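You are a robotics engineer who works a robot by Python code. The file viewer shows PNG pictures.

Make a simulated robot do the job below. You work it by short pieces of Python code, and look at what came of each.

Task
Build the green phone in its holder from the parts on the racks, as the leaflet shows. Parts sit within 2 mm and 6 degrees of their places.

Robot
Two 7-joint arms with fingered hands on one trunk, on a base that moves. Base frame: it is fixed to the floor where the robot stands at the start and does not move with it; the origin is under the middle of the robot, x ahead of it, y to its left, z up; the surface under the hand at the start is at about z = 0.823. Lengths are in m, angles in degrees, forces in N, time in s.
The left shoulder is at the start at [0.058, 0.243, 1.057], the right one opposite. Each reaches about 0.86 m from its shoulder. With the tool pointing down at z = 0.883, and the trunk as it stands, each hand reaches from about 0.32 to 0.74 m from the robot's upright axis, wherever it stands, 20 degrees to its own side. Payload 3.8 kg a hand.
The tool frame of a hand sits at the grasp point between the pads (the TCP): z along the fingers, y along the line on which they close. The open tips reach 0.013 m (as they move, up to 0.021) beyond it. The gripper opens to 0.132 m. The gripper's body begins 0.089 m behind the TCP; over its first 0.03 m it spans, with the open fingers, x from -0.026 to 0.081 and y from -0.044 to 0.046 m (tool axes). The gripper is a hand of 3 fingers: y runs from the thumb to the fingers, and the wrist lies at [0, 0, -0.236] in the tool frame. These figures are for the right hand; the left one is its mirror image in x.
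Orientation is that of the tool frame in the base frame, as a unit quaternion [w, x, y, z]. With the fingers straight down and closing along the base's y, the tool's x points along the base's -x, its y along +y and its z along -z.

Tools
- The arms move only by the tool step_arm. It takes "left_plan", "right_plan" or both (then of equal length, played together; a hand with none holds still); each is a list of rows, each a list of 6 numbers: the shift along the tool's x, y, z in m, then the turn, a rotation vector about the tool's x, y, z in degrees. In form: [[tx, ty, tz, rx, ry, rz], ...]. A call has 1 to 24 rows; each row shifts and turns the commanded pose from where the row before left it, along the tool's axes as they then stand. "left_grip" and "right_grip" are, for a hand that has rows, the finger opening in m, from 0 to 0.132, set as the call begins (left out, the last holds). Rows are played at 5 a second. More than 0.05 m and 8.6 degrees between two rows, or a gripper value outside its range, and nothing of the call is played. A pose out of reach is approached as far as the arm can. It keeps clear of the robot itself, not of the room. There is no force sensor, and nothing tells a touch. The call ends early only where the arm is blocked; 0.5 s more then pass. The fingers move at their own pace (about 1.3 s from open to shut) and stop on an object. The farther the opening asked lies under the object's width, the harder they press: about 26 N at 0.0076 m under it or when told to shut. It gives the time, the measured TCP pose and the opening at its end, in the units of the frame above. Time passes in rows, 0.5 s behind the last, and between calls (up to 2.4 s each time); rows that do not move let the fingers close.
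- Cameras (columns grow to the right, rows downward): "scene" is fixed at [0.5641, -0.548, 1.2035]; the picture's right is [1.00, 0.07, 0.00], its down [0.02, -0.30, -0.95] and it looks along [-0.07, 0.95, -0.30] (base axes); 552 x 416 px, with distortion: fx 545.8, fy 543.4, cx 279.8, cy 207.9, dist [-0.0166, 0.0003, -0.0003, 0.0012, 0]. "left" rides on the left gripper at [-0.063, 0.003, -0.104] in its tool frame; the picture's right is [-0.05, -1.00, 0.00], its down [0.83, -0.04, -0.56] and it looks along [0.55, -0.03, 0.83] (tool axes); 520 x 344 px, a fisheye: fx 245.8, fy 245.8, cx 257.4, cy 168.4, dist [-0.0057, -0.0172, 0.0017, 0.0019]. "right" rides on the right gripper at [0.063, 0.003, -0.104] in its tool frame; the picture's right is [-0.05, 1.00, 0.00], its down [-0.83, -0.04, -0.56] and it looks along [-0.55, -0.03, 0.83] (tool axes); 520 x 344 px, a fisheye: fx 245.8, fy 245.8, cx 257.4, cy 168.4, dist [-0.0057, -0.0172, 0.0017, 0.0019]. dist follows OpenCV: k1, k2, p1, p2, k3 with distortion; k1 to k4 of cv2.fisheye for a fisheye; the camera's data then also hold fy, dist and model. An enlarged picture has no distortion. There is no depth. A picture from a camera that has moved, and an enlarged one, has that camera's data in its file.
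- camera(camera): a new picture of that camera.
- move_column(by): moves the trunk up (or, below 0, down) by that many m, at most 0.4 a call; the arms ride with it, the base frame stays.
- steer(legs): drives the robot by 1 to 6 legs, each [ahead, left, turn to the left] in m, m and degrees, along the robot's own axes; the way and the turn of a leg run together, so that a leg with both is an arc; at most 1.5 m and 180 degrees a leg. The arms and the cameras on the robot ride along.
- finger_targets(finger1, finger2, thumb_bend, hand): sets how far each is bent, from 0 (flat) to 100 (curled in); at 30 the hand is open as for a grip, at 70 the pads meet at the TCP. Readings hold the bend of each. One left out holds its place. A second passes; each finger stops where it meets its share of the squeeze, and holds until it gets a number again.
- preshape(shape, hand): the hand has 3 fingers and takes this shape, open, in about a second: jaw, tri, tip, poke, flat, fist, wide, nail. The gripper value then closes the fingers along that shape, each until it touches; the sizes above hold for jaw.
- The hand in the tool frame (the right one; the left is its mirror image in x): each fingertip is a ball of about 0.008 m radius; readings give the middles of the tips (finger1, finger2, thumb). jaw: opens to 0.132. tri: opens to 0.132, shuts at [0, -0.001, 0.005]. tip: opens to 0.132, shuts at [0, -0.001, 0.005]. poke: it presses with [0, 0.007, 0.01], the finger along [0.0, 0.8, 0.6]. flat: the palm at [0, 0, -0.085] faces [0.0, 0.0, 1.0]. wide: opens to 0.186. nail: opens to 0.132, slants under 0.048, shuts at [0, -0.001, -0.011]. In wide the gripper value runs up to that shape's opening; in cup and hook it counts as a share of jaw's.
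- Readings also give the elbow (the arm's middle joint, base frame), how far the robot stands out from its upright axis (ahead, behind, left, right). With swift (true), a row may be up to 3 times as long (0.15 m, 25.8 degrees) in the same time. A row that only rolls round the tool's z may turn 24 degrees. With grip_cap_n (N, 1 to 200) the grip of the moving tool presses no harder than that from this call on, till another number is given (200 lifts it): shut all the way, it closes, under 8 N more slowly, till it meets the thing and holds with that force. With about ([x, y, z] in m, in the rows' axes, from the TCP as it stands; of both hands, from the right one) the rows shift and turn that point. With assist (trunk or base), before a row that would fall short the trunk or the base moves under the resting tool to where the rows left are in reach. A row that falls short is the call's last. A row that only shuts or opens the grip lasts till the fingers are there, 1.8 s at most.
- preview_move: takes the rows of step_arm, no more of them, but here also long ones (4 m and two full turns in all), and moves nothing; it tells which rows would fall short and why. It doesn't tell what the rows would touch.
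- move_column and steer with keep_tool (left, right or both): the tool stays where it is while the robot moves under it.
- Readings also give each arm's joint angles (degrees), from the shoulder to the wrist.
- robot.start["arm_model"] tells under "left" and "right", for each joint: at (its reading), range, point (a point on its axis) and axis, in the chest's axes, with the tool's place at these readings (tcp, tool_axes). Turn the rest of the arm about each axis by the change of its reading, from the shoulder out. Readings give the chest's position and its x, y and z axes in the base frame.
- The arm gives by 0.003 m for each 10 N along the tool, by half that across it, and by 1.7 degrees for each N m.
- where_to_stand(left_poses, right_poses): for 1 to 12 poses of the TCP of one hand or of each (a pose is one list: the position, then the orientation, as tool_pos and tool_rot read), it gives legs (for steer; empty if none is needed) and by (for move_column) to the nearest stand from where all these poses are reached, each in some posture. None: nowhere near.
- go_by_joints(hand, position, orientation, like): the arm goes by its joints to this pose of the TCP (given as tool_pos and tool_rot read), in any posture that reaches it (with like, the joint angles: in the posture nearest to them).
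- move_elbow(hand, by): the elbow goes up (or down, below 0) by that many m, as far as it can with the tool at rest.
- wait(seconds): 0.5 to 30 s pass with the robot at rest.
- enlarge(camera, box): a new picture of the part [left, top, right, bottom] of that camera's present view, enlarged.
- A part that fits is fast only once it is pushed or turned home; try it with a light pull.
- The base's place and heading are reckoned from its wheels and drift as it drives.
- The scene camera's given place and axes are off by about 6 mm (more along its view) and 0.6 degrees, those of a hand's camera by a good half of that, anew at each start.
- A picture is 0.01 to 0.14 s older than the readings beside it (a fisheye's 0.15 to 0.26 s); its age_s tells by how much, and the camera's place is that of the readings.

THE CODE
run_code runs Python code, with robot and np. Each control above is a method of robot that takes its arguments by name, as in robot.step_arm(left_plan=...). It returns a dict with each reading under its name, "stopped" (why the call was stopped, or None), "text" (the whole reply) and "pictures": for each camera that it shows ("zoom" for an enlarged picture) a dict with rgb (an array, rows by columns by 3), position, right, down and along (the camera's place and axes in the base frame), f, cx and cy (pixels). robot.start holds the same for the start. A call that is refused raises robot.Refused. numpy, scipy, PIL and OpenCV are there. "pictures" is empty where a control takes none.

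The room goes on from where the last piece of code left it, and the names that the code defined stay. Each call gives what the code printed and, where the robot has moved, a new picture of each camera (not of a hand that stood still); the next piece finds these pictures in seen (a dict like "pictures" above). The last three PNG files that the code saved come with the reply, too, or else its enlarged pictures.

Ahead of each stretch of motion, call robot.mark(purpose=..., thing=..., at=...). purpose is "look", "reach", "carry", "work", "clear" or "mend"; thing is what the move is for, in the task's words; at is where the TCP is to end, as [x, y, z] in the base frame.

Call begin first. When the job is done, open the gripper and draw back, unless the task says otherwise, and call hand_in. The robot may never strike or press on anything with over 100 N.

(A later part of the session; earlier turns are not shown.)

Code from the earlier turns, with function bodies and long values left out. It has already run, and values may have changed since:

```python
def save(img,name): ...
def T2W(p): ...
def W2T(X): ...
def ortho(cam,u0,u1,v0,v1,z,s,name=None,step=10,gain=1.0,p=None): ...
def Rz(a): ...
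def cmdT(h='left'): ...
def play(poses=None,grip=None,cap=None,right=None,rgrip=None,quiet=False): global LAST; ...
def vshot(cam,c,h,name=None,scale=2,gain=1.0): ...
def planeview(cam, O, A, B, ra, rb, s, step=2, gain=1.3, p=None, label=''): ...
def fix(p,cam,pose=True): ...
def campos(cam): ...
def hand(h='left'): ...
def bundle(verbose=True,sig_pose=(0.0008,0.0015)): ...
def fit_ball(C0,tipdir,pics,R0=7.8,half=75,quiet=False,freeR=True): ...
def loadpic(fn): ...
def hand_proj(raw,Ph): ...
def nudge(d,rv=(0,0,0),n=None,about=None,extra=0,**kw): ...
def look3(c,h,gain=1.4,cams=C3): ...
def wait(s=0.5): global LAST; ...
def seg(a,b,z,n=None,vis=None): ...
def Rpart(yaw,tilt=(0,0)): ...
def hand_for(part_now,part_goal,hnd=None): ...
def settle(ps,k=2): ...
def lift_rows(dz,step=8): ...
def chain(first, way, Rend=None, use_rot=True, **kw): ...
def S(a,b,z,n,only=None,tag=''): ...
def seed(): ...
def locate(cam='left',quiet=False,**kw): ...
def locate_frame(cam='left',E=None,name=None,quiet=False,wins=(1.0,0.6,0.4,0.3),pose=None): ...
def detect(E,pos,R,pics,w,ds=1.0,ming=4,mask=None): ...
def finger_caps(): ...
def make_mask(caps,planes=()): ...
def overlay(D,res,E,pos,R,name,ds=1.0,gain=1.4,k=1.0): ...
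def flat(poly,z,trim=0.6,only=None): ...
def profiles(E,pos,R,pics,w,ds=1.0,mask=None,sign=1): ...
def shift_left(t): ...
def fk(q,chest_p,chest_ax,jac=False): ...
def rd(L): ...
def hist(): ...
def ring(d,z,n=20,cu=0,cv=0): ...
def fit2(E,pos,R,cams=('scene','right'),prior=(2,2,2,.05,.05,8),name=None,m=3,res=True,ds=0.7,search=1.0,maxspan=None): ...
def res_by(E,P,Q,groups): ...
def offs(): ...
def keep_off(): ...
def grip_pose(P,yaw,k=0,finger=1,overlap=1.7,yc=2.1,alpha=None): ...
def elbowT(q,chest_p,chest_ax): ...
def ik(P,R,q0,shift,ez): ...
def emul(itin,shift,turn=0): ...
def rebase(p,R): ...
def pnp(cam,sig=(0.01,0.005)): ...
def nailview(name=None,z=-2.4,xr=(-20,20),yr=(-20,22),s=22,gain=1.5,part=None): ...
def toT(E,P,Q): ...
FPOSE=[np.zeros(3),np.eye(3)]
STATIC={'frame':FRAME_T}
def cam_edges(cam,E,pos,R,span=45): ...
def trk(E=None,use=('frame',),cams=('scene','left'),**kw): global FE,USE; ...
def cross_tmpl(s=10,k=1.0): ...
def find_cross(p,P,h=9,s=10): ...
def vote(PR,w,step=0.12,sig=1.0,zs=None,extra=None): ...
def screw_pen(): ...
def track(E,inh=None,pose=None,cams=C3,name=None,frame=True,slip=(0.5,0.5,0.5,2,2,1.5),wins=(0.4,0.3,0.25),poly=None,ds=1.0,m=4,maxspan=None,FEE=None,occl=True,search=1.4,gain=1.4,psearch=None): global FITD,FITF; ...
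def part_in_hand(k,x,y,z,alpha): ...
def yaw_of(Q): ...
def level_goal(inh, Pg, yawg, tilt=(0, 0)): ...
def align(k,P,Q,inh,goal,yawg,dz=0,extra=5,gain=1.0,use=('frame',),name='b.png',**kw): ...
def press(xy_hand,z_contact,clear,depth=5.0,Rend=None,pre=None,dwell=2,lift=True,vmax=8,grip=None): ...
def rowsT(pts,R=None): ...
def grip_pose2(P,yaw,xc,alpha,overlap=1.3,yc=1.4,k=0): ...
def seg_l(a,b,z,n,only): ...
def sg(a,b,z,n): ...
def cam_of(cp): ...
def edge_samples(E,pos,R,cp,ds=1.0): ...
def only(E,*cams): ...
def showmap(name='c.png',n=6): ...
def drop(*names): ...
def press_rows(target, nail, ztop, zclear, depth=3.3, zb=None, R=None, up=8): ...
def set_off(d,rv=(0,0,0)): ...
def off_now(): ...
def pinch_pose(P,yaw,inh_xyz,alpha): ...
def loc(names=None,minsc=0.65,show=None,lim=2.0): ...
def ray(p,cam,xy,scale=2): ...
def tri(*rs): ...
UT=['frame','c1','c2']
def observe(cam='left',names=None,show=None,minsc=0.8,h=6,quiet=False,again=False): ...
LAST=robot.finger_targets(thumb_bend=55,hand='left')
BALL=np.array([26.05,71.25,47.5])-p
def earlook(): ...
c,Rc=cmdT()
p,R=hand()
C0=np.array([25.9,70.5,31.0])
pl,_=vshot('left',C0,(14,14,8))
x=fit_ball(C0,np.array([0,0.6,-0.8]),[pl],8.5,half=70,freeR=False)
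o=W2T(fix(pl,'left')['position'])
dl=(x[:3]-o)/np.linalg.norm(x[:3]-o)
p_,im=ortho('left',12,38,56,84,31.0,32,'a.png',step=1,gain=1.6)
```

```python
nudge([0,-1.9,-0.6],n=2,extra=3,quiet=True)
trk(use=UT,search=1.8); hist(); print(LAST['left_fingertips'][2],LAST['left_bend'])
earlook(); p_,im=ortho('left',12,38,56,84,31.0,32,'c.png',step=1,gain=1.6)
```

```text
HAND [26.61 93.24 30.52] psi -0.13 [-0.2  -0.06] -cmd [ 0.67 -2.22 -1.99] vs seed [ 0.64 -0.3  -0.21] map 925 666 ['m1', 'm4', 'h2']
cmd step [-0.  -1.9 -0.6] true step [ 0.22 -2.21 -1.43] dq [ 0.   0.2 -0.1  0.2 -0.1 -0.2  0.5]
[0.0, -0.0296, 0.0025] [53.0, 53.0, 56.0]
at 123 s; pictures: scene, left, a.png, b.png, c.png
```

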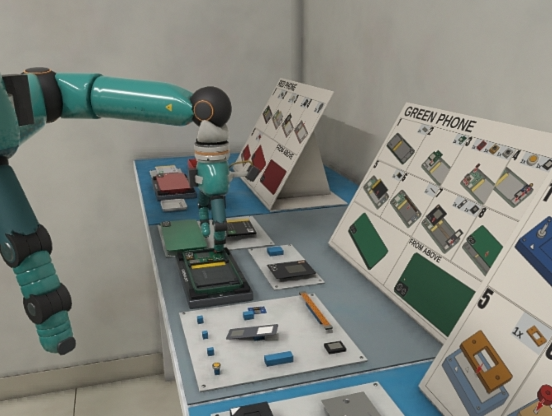

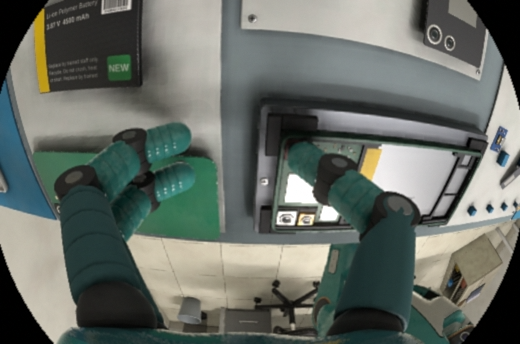

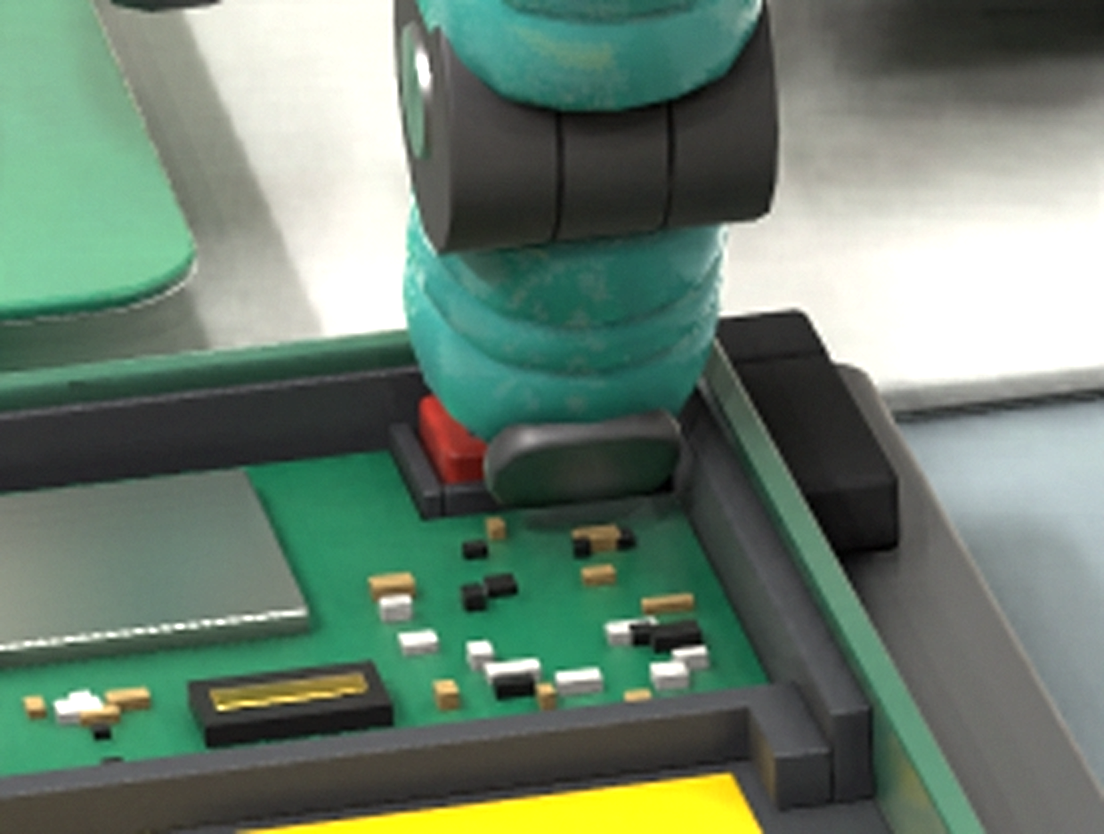

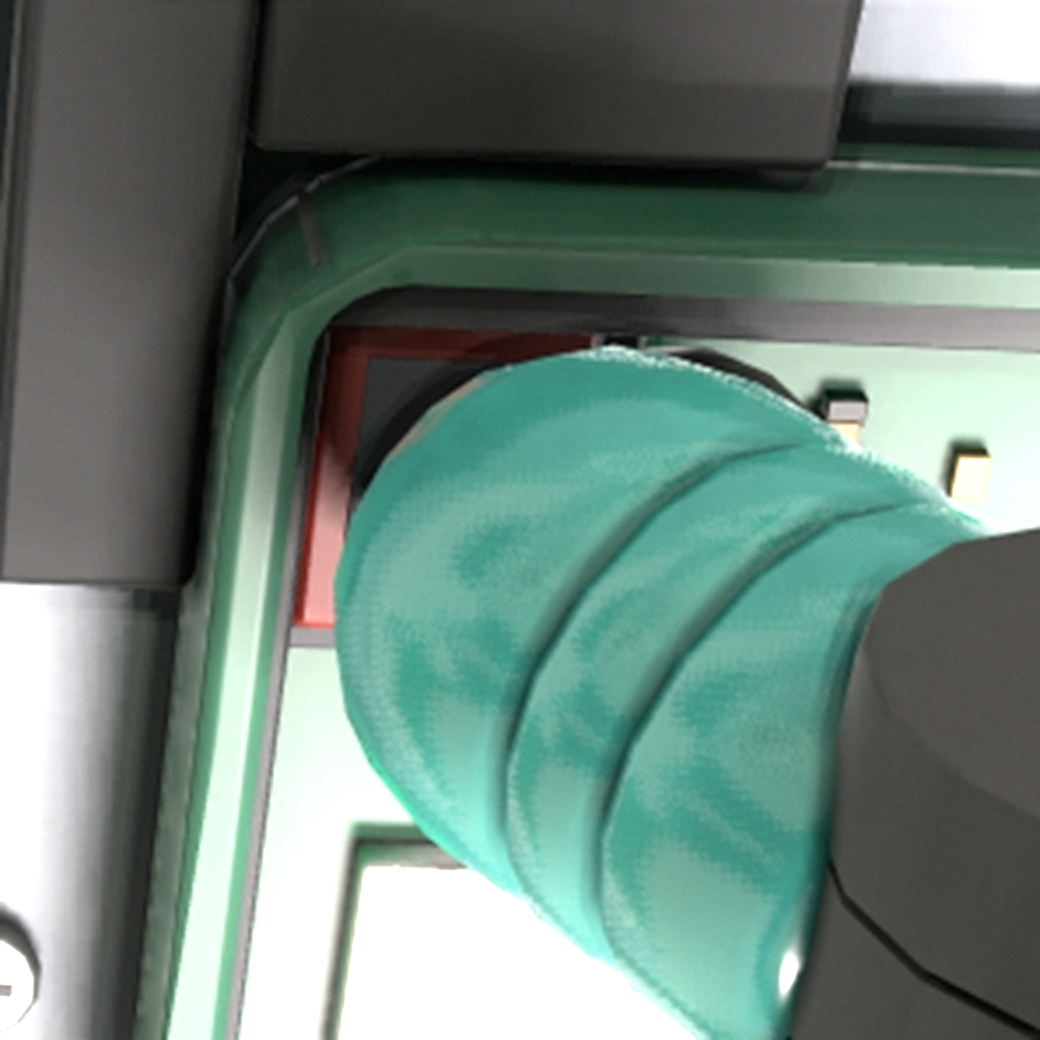

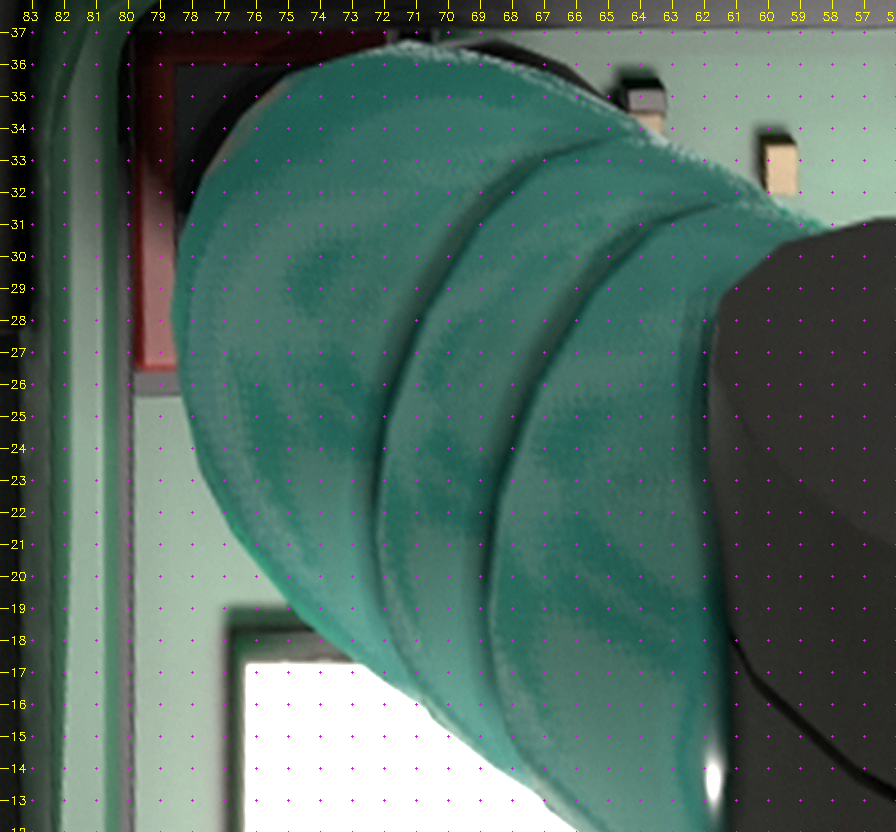

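```python
robot.mark(purpose='clear',thing='red earpiece',at=T2W([26.6,94,48]).tolist())
c,Rc=cmdT()
ps=[(c+[0,1.2,1.2],Rc),(c+[0,2.2,3.5],Rc),(c+[0,2.2,9],Rc),(c+[0,0,18],Rc)]
play(settle(ps,3),quiet=True)
observe('left',quiet=True); locate('left'); keep_off(); hist(); print(LAST['left_fingertips'][2],LAST['left_bend'])
earlook()
```

```text
left located by ['m1', 'm4', 'h2'] res [0.01 0.02 0.02] vs seed [-0.02  0.04  0.  ] [-0.49 -0.67 -0.12]
cmd step [ 0.  0. 18.] true step [-0.01  0.9  17.91] dq [ 0.8 -0.3  2.6 -0.4  0.8  3.3 -0.1]
[0.0009, -0.0347, 0.0041] [53.0, 53.0, 55.0]
at 124 s; pictures: scene, left, a.png, b.png
```

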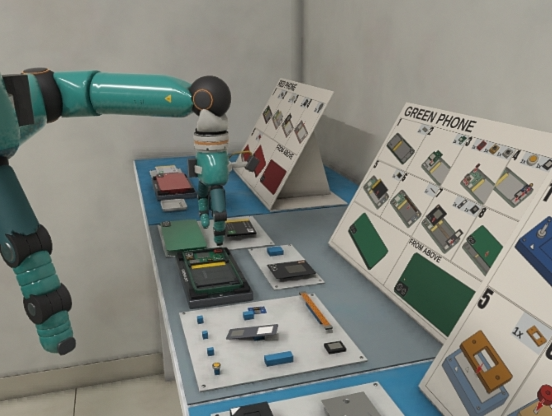

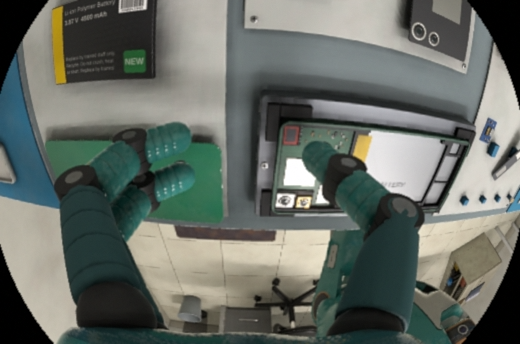

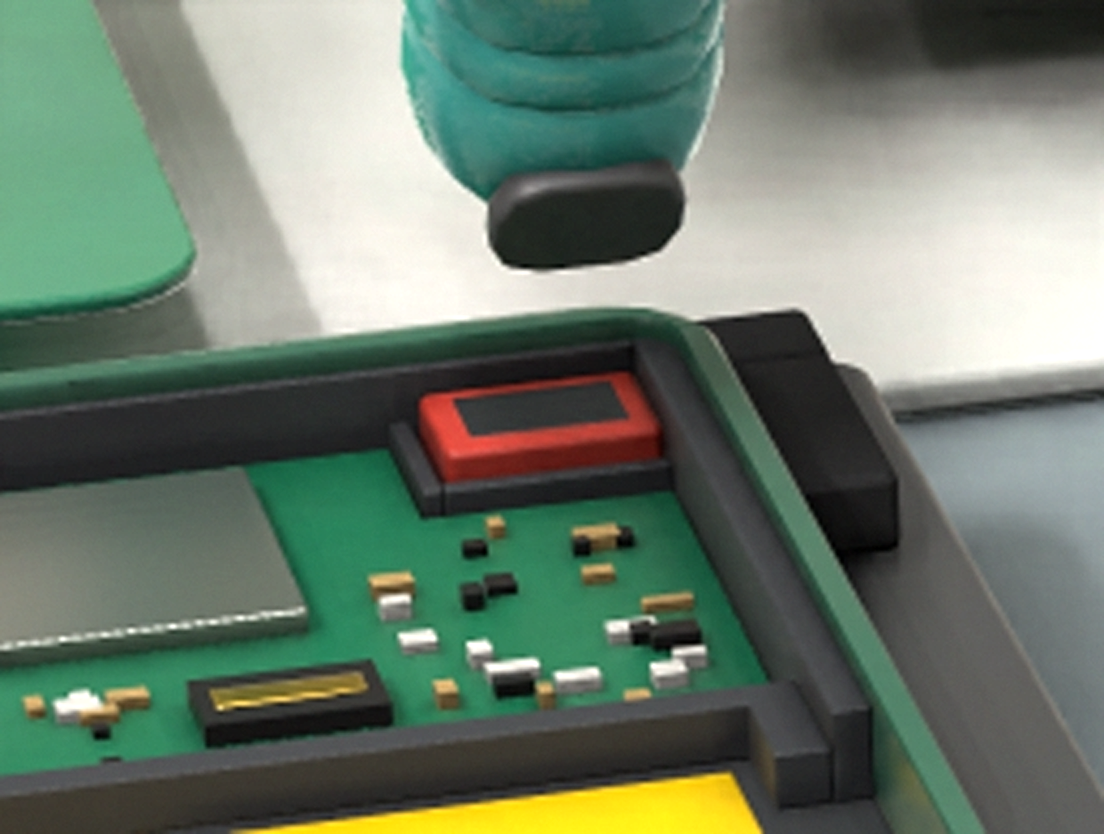

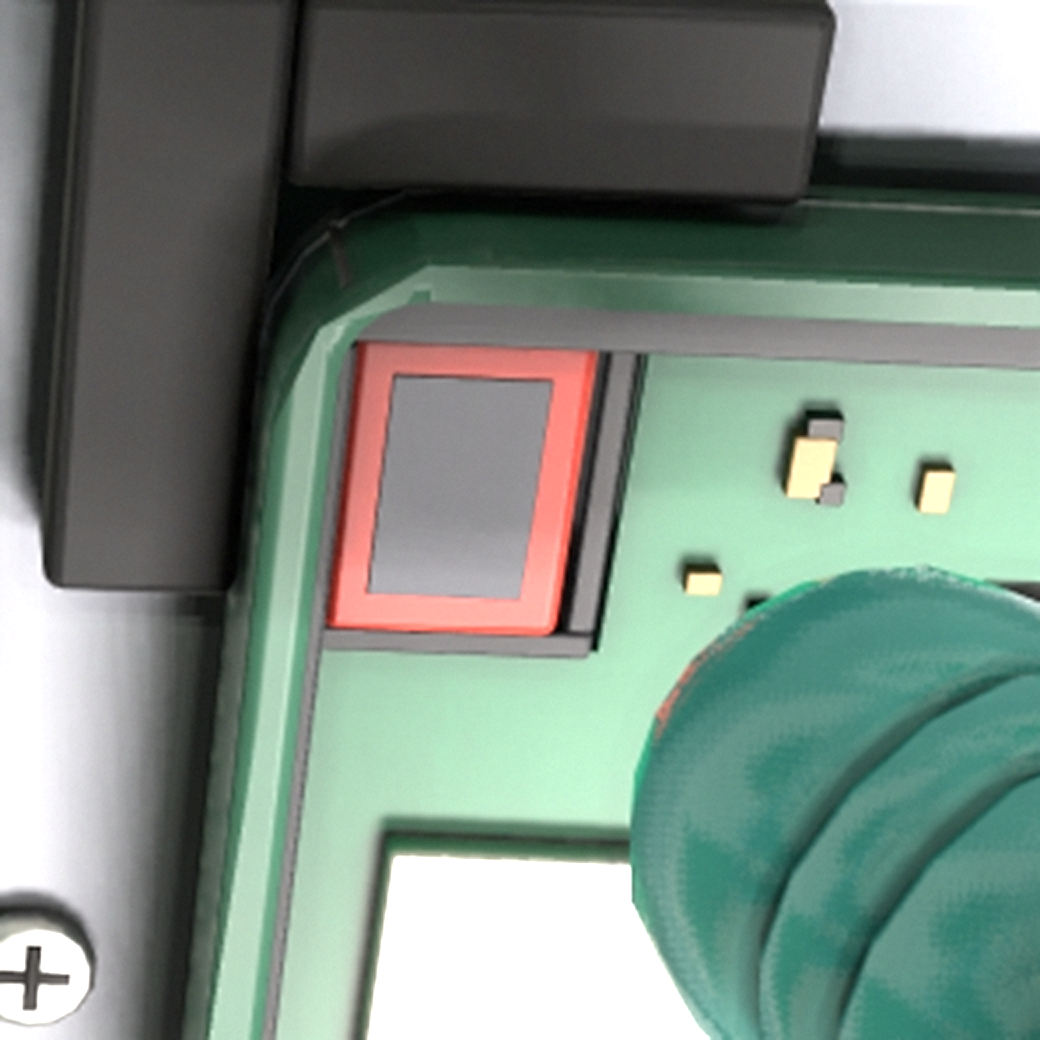

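```python
print(len(STATIC['frame']), FPOSE)
for e in STATIC['frame']: print(e['a'].round(2),e['b'].round(2),round(e['z0'],2),round(e['z1'],2),e['n'].round(1),e.get('only'),e.get('tag'))
USE=['frame']; FE=STATIC['frame']
P,Q,_,pics=track(STATIC['frame'],pose=(np.zeros(3),np.eye(3)),cams=['left'],frame=False,maxspan=45,slip=(1,1,0.01,0.01,0.01,0.5),search=0.8,name='a.png')
P,Q,_,pics=track(STATIC['frame'],pose=(np.zeros(3),np.eye(3)),cams=['scene'],frame=False,maxspan=60,slip=(1,1,0.01,0.01,0.01,0.5),search=0.8,name='b.png')
```

```text
33 [array([0., 0., 0.]), array([[1., 0., 0.],
       [0., 1., 0.],
       [0., 0., 1.]])]
[ 36.55 -72.96] [36.37 73.04] 23.3 23.3 [1. 0. 0.] -1 rim
[ 34.93 -72.96] [34.75 73.04] 23.3 23.3 [-1. -0.  0.] -1 rim
[-28.06  80.82] [27.94 80.88] 23.3 23.3 [-0.  1.  0.] -1 rim
[-28.06  79.12] [27.94 79.18] 23.3 23.3 [ 0. -1.  0.] -1 rim
[32.56 24.04] [32.5  76.04] 21.5 21.5 [-1. -0.  0.] None ledge
[ 32.68 -75.96] [ 32.65 -47.96] 21.5 21.5 [-1. -0.  0.] None ledge
[-30.06  78.09] [29.94 78.17] 21.5 21.5 [ 0. -1.  0.] 1 ledge
[28.12 18.03] [28.11 27.03] 16.33 16.33 [1. 0. 0.] None stripe
[-36.29 -73.04] [-36.47  72.96] 23.3 23.3 [-1. -0.  0.] -1 rim
[-34.67 -73.04] [-34.85  72.96] 23.3 23.3 [1. 0. 0.] -1 rim
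[-27.86 -80.88] [ 28.14 -80.82] 23.3 23.3 [ 0. -1.  0.] -1 rim
[-27.86 -79.18] [ 28.14 -79.12] 23.3 23.3 [-0.  1.  0.] -1 rim
[-32.54  23.96] [-32.6   75.96] 21.5 21.5 [1. 0. 0.] None ledge
[-32.42 -76.04] [-32.45 -48.04] 21.5 21.5 [1. 0. 0.] None ledge
[-29.86 -78.17] [ 30.14 -78.09] 21.5 21.5 [-0.  1.  0.] 1 ledge
[-28.08  17.97] [-28.09  26.97] 16.33 16.33 [-1. -0.  0.] None stripe
[-27.    31.94] [27. 32.] 19.53 19.53 [-0.  1.  0.] None rib
[-27.    29.25] [27.   29.31] 19.53 19.53 [ 0. -1.  0.] None rib
[-26.89 -55.07] [ 27.11 -55.01] 19.53 19.53 [-0.  1.  0.] None rib
[-26.89 -57.59] [ 27.11 -57.53] 19.53 19.53 [ 0. -1.  0.] None rib
[-26.89 -55.07] [ 27.11 -55.01] 16.27 16.27 [-0.  1.  0.] 1 floor
[-26.98  16.87] [27.02 16.93] 16.33 16.33 [ 0. -1.  0.] None stripe
[-18.9  65. ] [-18.9  77. ] 18.5 18.5 [-1.  0.  0.] None 
[-17.8  51. ] [-17.8  77. ] 18.5 18.5 [1. 0. 0.] None 
[-31.   64.2] [-20.   64.2] 18.5 18.5 [0. 1. 0.] None 
[-31.    62.95] [-22.    62.95] 18.5 18.5 [ 0. -1.  0.] None 
[-31.    51.65] [-22.    51.65] 18.5 18.5 [0. 1. 0.] None 
[-31.   50.5] [-19.   50.5] 18.5 18.5 [ 0. -1.  0.] None 
[-21.3  52.5] [-21.3  62. ] 18.5 18.5 [-1.  0.  0.] None 
[18.1 67.5] [18.1 77. ] 18.5 18.5 [-1.  0.  0.] None 
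[19.2 68.7] [19.2 77. ] 18.5 18.5 [1. 0. 0.] None 
[20. 68.] [31. 68.] 18.5 18.5 [0. 1. 0.] None 
[19.  66.9] [31.  66.9] 18.5 18.5 [ 0. -1.  0.] None 
  vote part [-0.08  0.4   0.04] 0.4
PART [-0.09  0.44 -0.  ] yaw 0.01 tilt [0. 0.] [('left', 146, 91), ('left', 10, 7), ('left', 160, 100), ('left', 132, 86), ('left', 41, 41), ('left', 112, 82), ('left', 131, 91)] slip [-0.09  0.44 -0.    0.    0.    0.01] in hand [ 26.45 -93.66  48.63]
HAND [26.57 94.16 48.41] psi -0.15 [-0.15 -0.05] -cmd [ 0.62 -1.3  -2.1 ] vs seed [-0.03  0.02 -0.03] map 0 0 ['m1', 'm4', 'h2']
  vote part [-0.2  -0.08  0.16] 0.56
PART [-0.11  0.28  0.01] yaw 0.00 tilt [-0.01 -0.02] [('scene', 151, 146), ('scene', 96, 84), ('scene', 267, 241), ('scene', 153, 144), ('scene', 96, 87), ('scene', 240, 206)] slip [-0.11  0.28  0.01 -0.01 -0.02  0.  ] in hand [ 26.48 -93.82  48.65]
HAND [26.61 94.14 48.44] psi -0.16 [-0.14 -0.02] -cmd [ 0.66 -1.32 -2.07] vs seed [0.01 0.   0.  ] map 0 0 ['m1', 'm4', 'h2']
at 124 s; pictures: a.png, b.png
```

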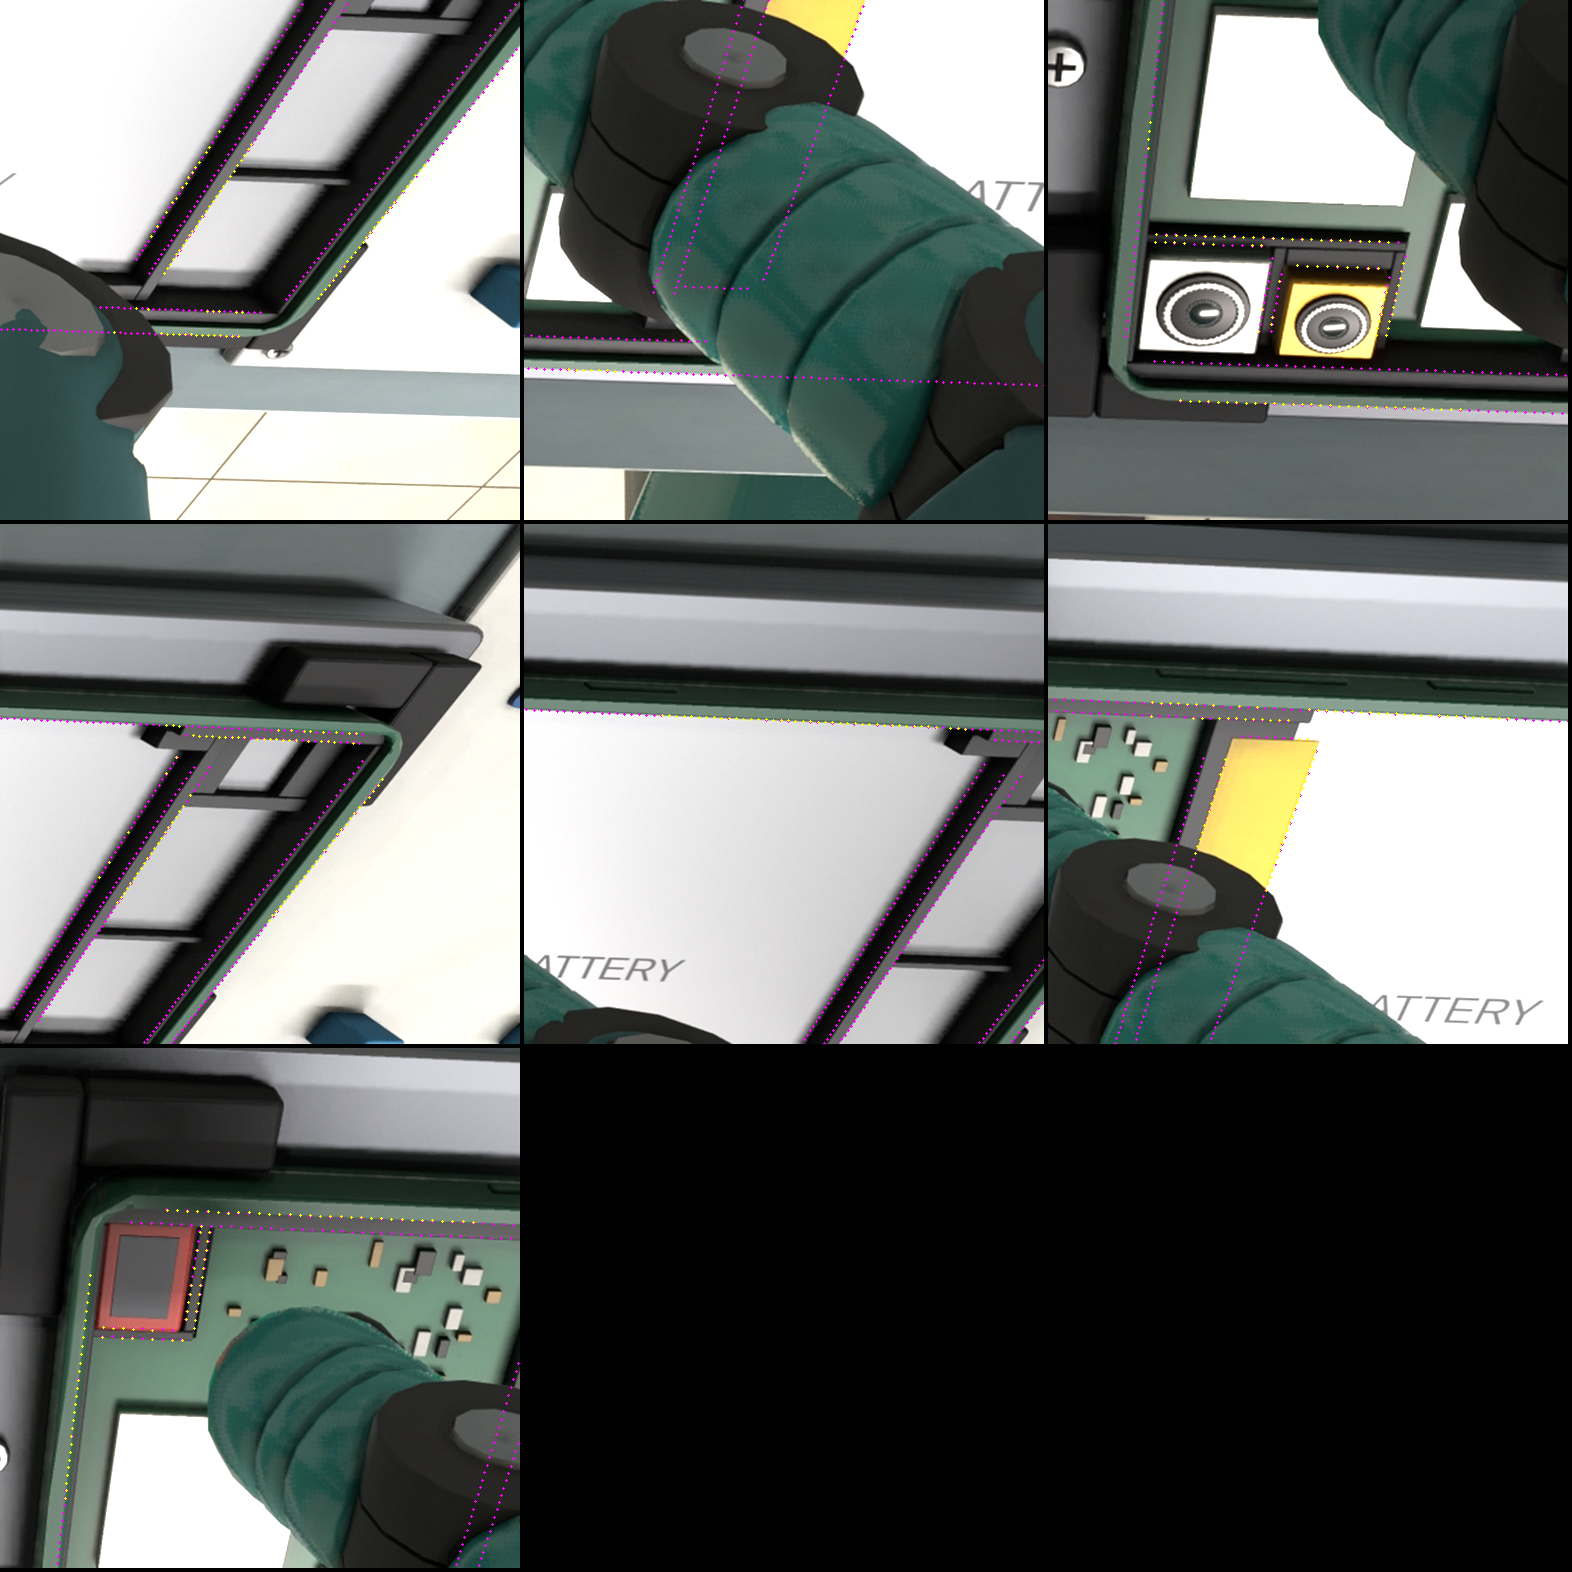

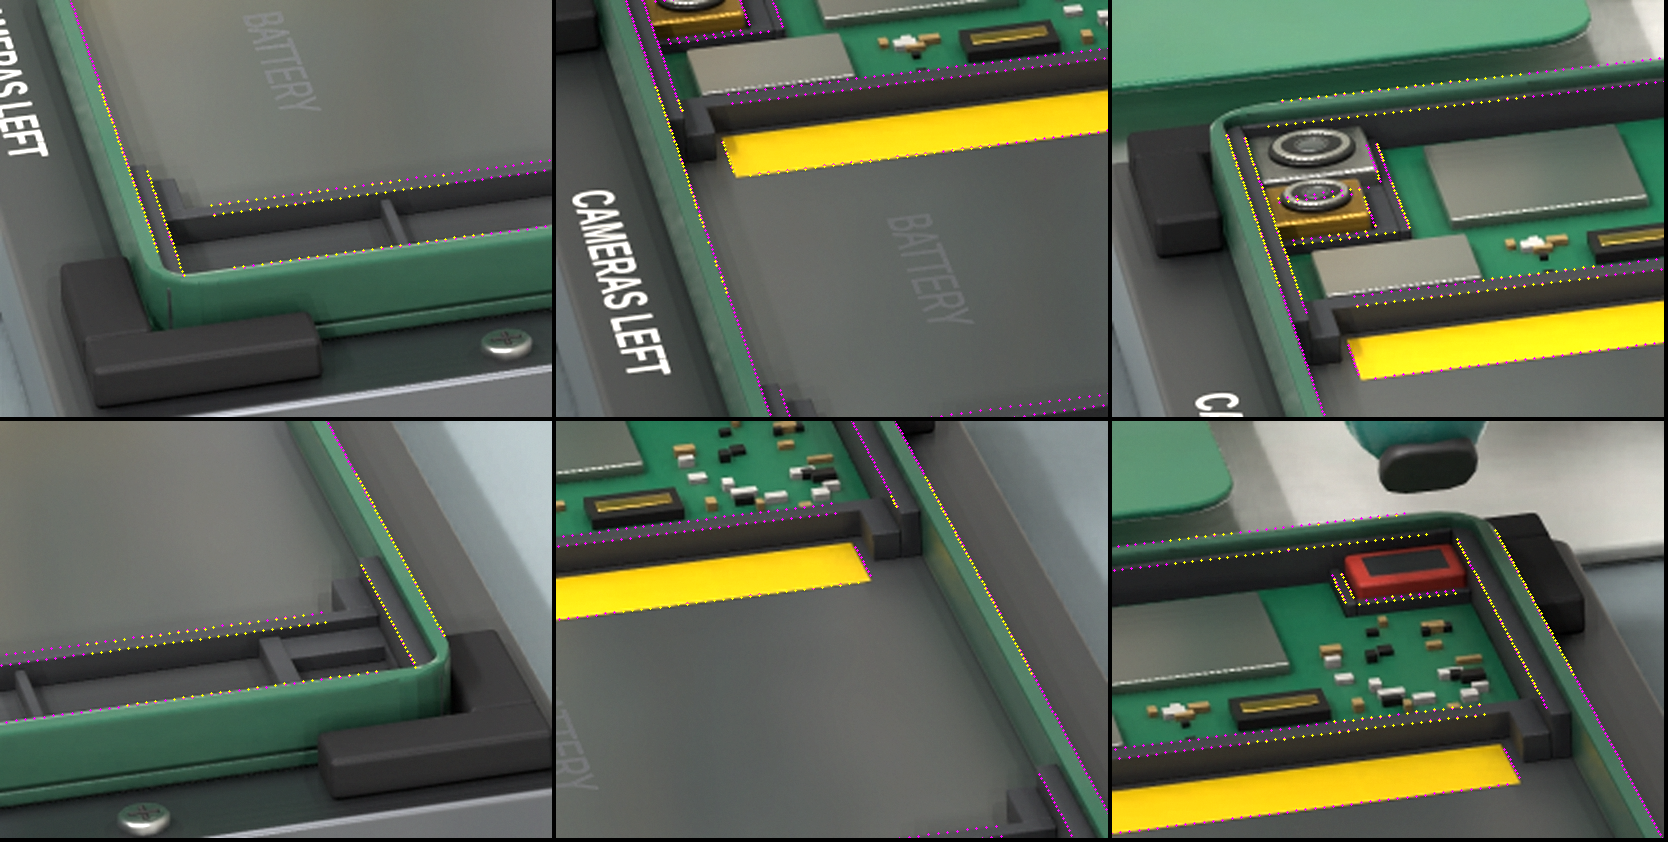

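```python
FRAME0=[dict(e) for e in STATIC['frame']]
FP=[np.array([-0.1,0.36,0.0]),np.eye(3)]
def set_frame(P,Q=None):
    FP[0]=np.array([P[0],P[1],0.]); FP[1]=np.eye(3) if Q is None else Rz(yaw_of(Q)); STATIC['frame']=toT(FRAME0,*FP)
set_frame(FP[0])
locate('right')
ortho('right',-38,38,-84,-44,18.5,15,'a.png',step=4,gain=2.6)
ortho('scene',-38,38,-84,-44,18.5,15,'b.png',step=4,gain=2.2)
ortho('left',-38,38,-84,-44,18.5,15,'c.png',step=4,gain=1.6);
```

```text
right located by ['s1', 's2', 's3', 'h1'] res [0.03 0.01 0.01 0.03] vs seed [-0.01 -0.    0.01] [-0.03  0.07  0.07]
at 124 s; pictures: a.png, b.png, c.png
```

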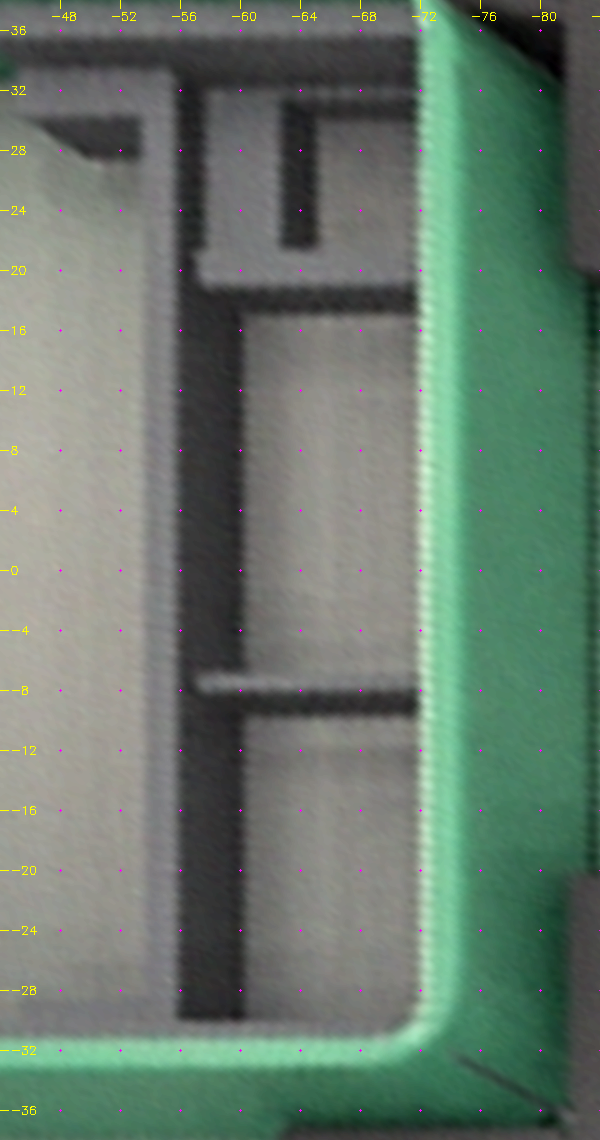

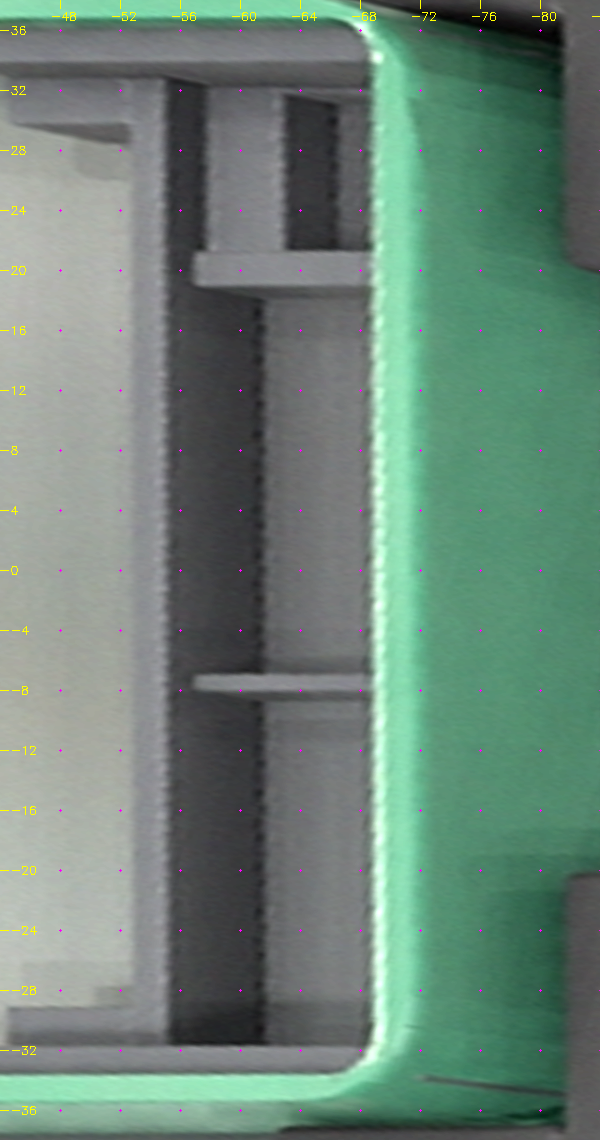

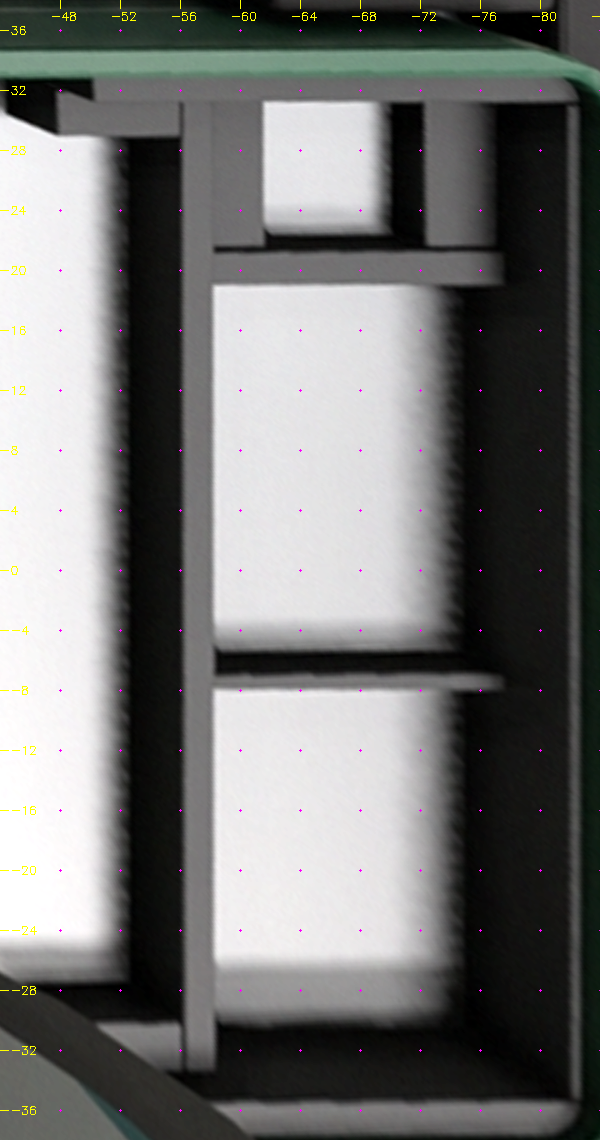

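```python
GOALF={'motor':np.array([27.0,-67.85]),'sub':np.array([6.15,-67.8]),'spk':np.array([-20.2,-67.8])}
vshot('scene',(42,-132,6),(20,18,6),'a.png',gain=1.3)
vshot('right',(42,-132,6),(20,18,6),'b.png',gain=1.5)
vshot('left',(42,-132,6),(20,18,6),'c.png',gain=1.1)
```

```text
at 124 s; pictures: a.png, b.png, c.png
```

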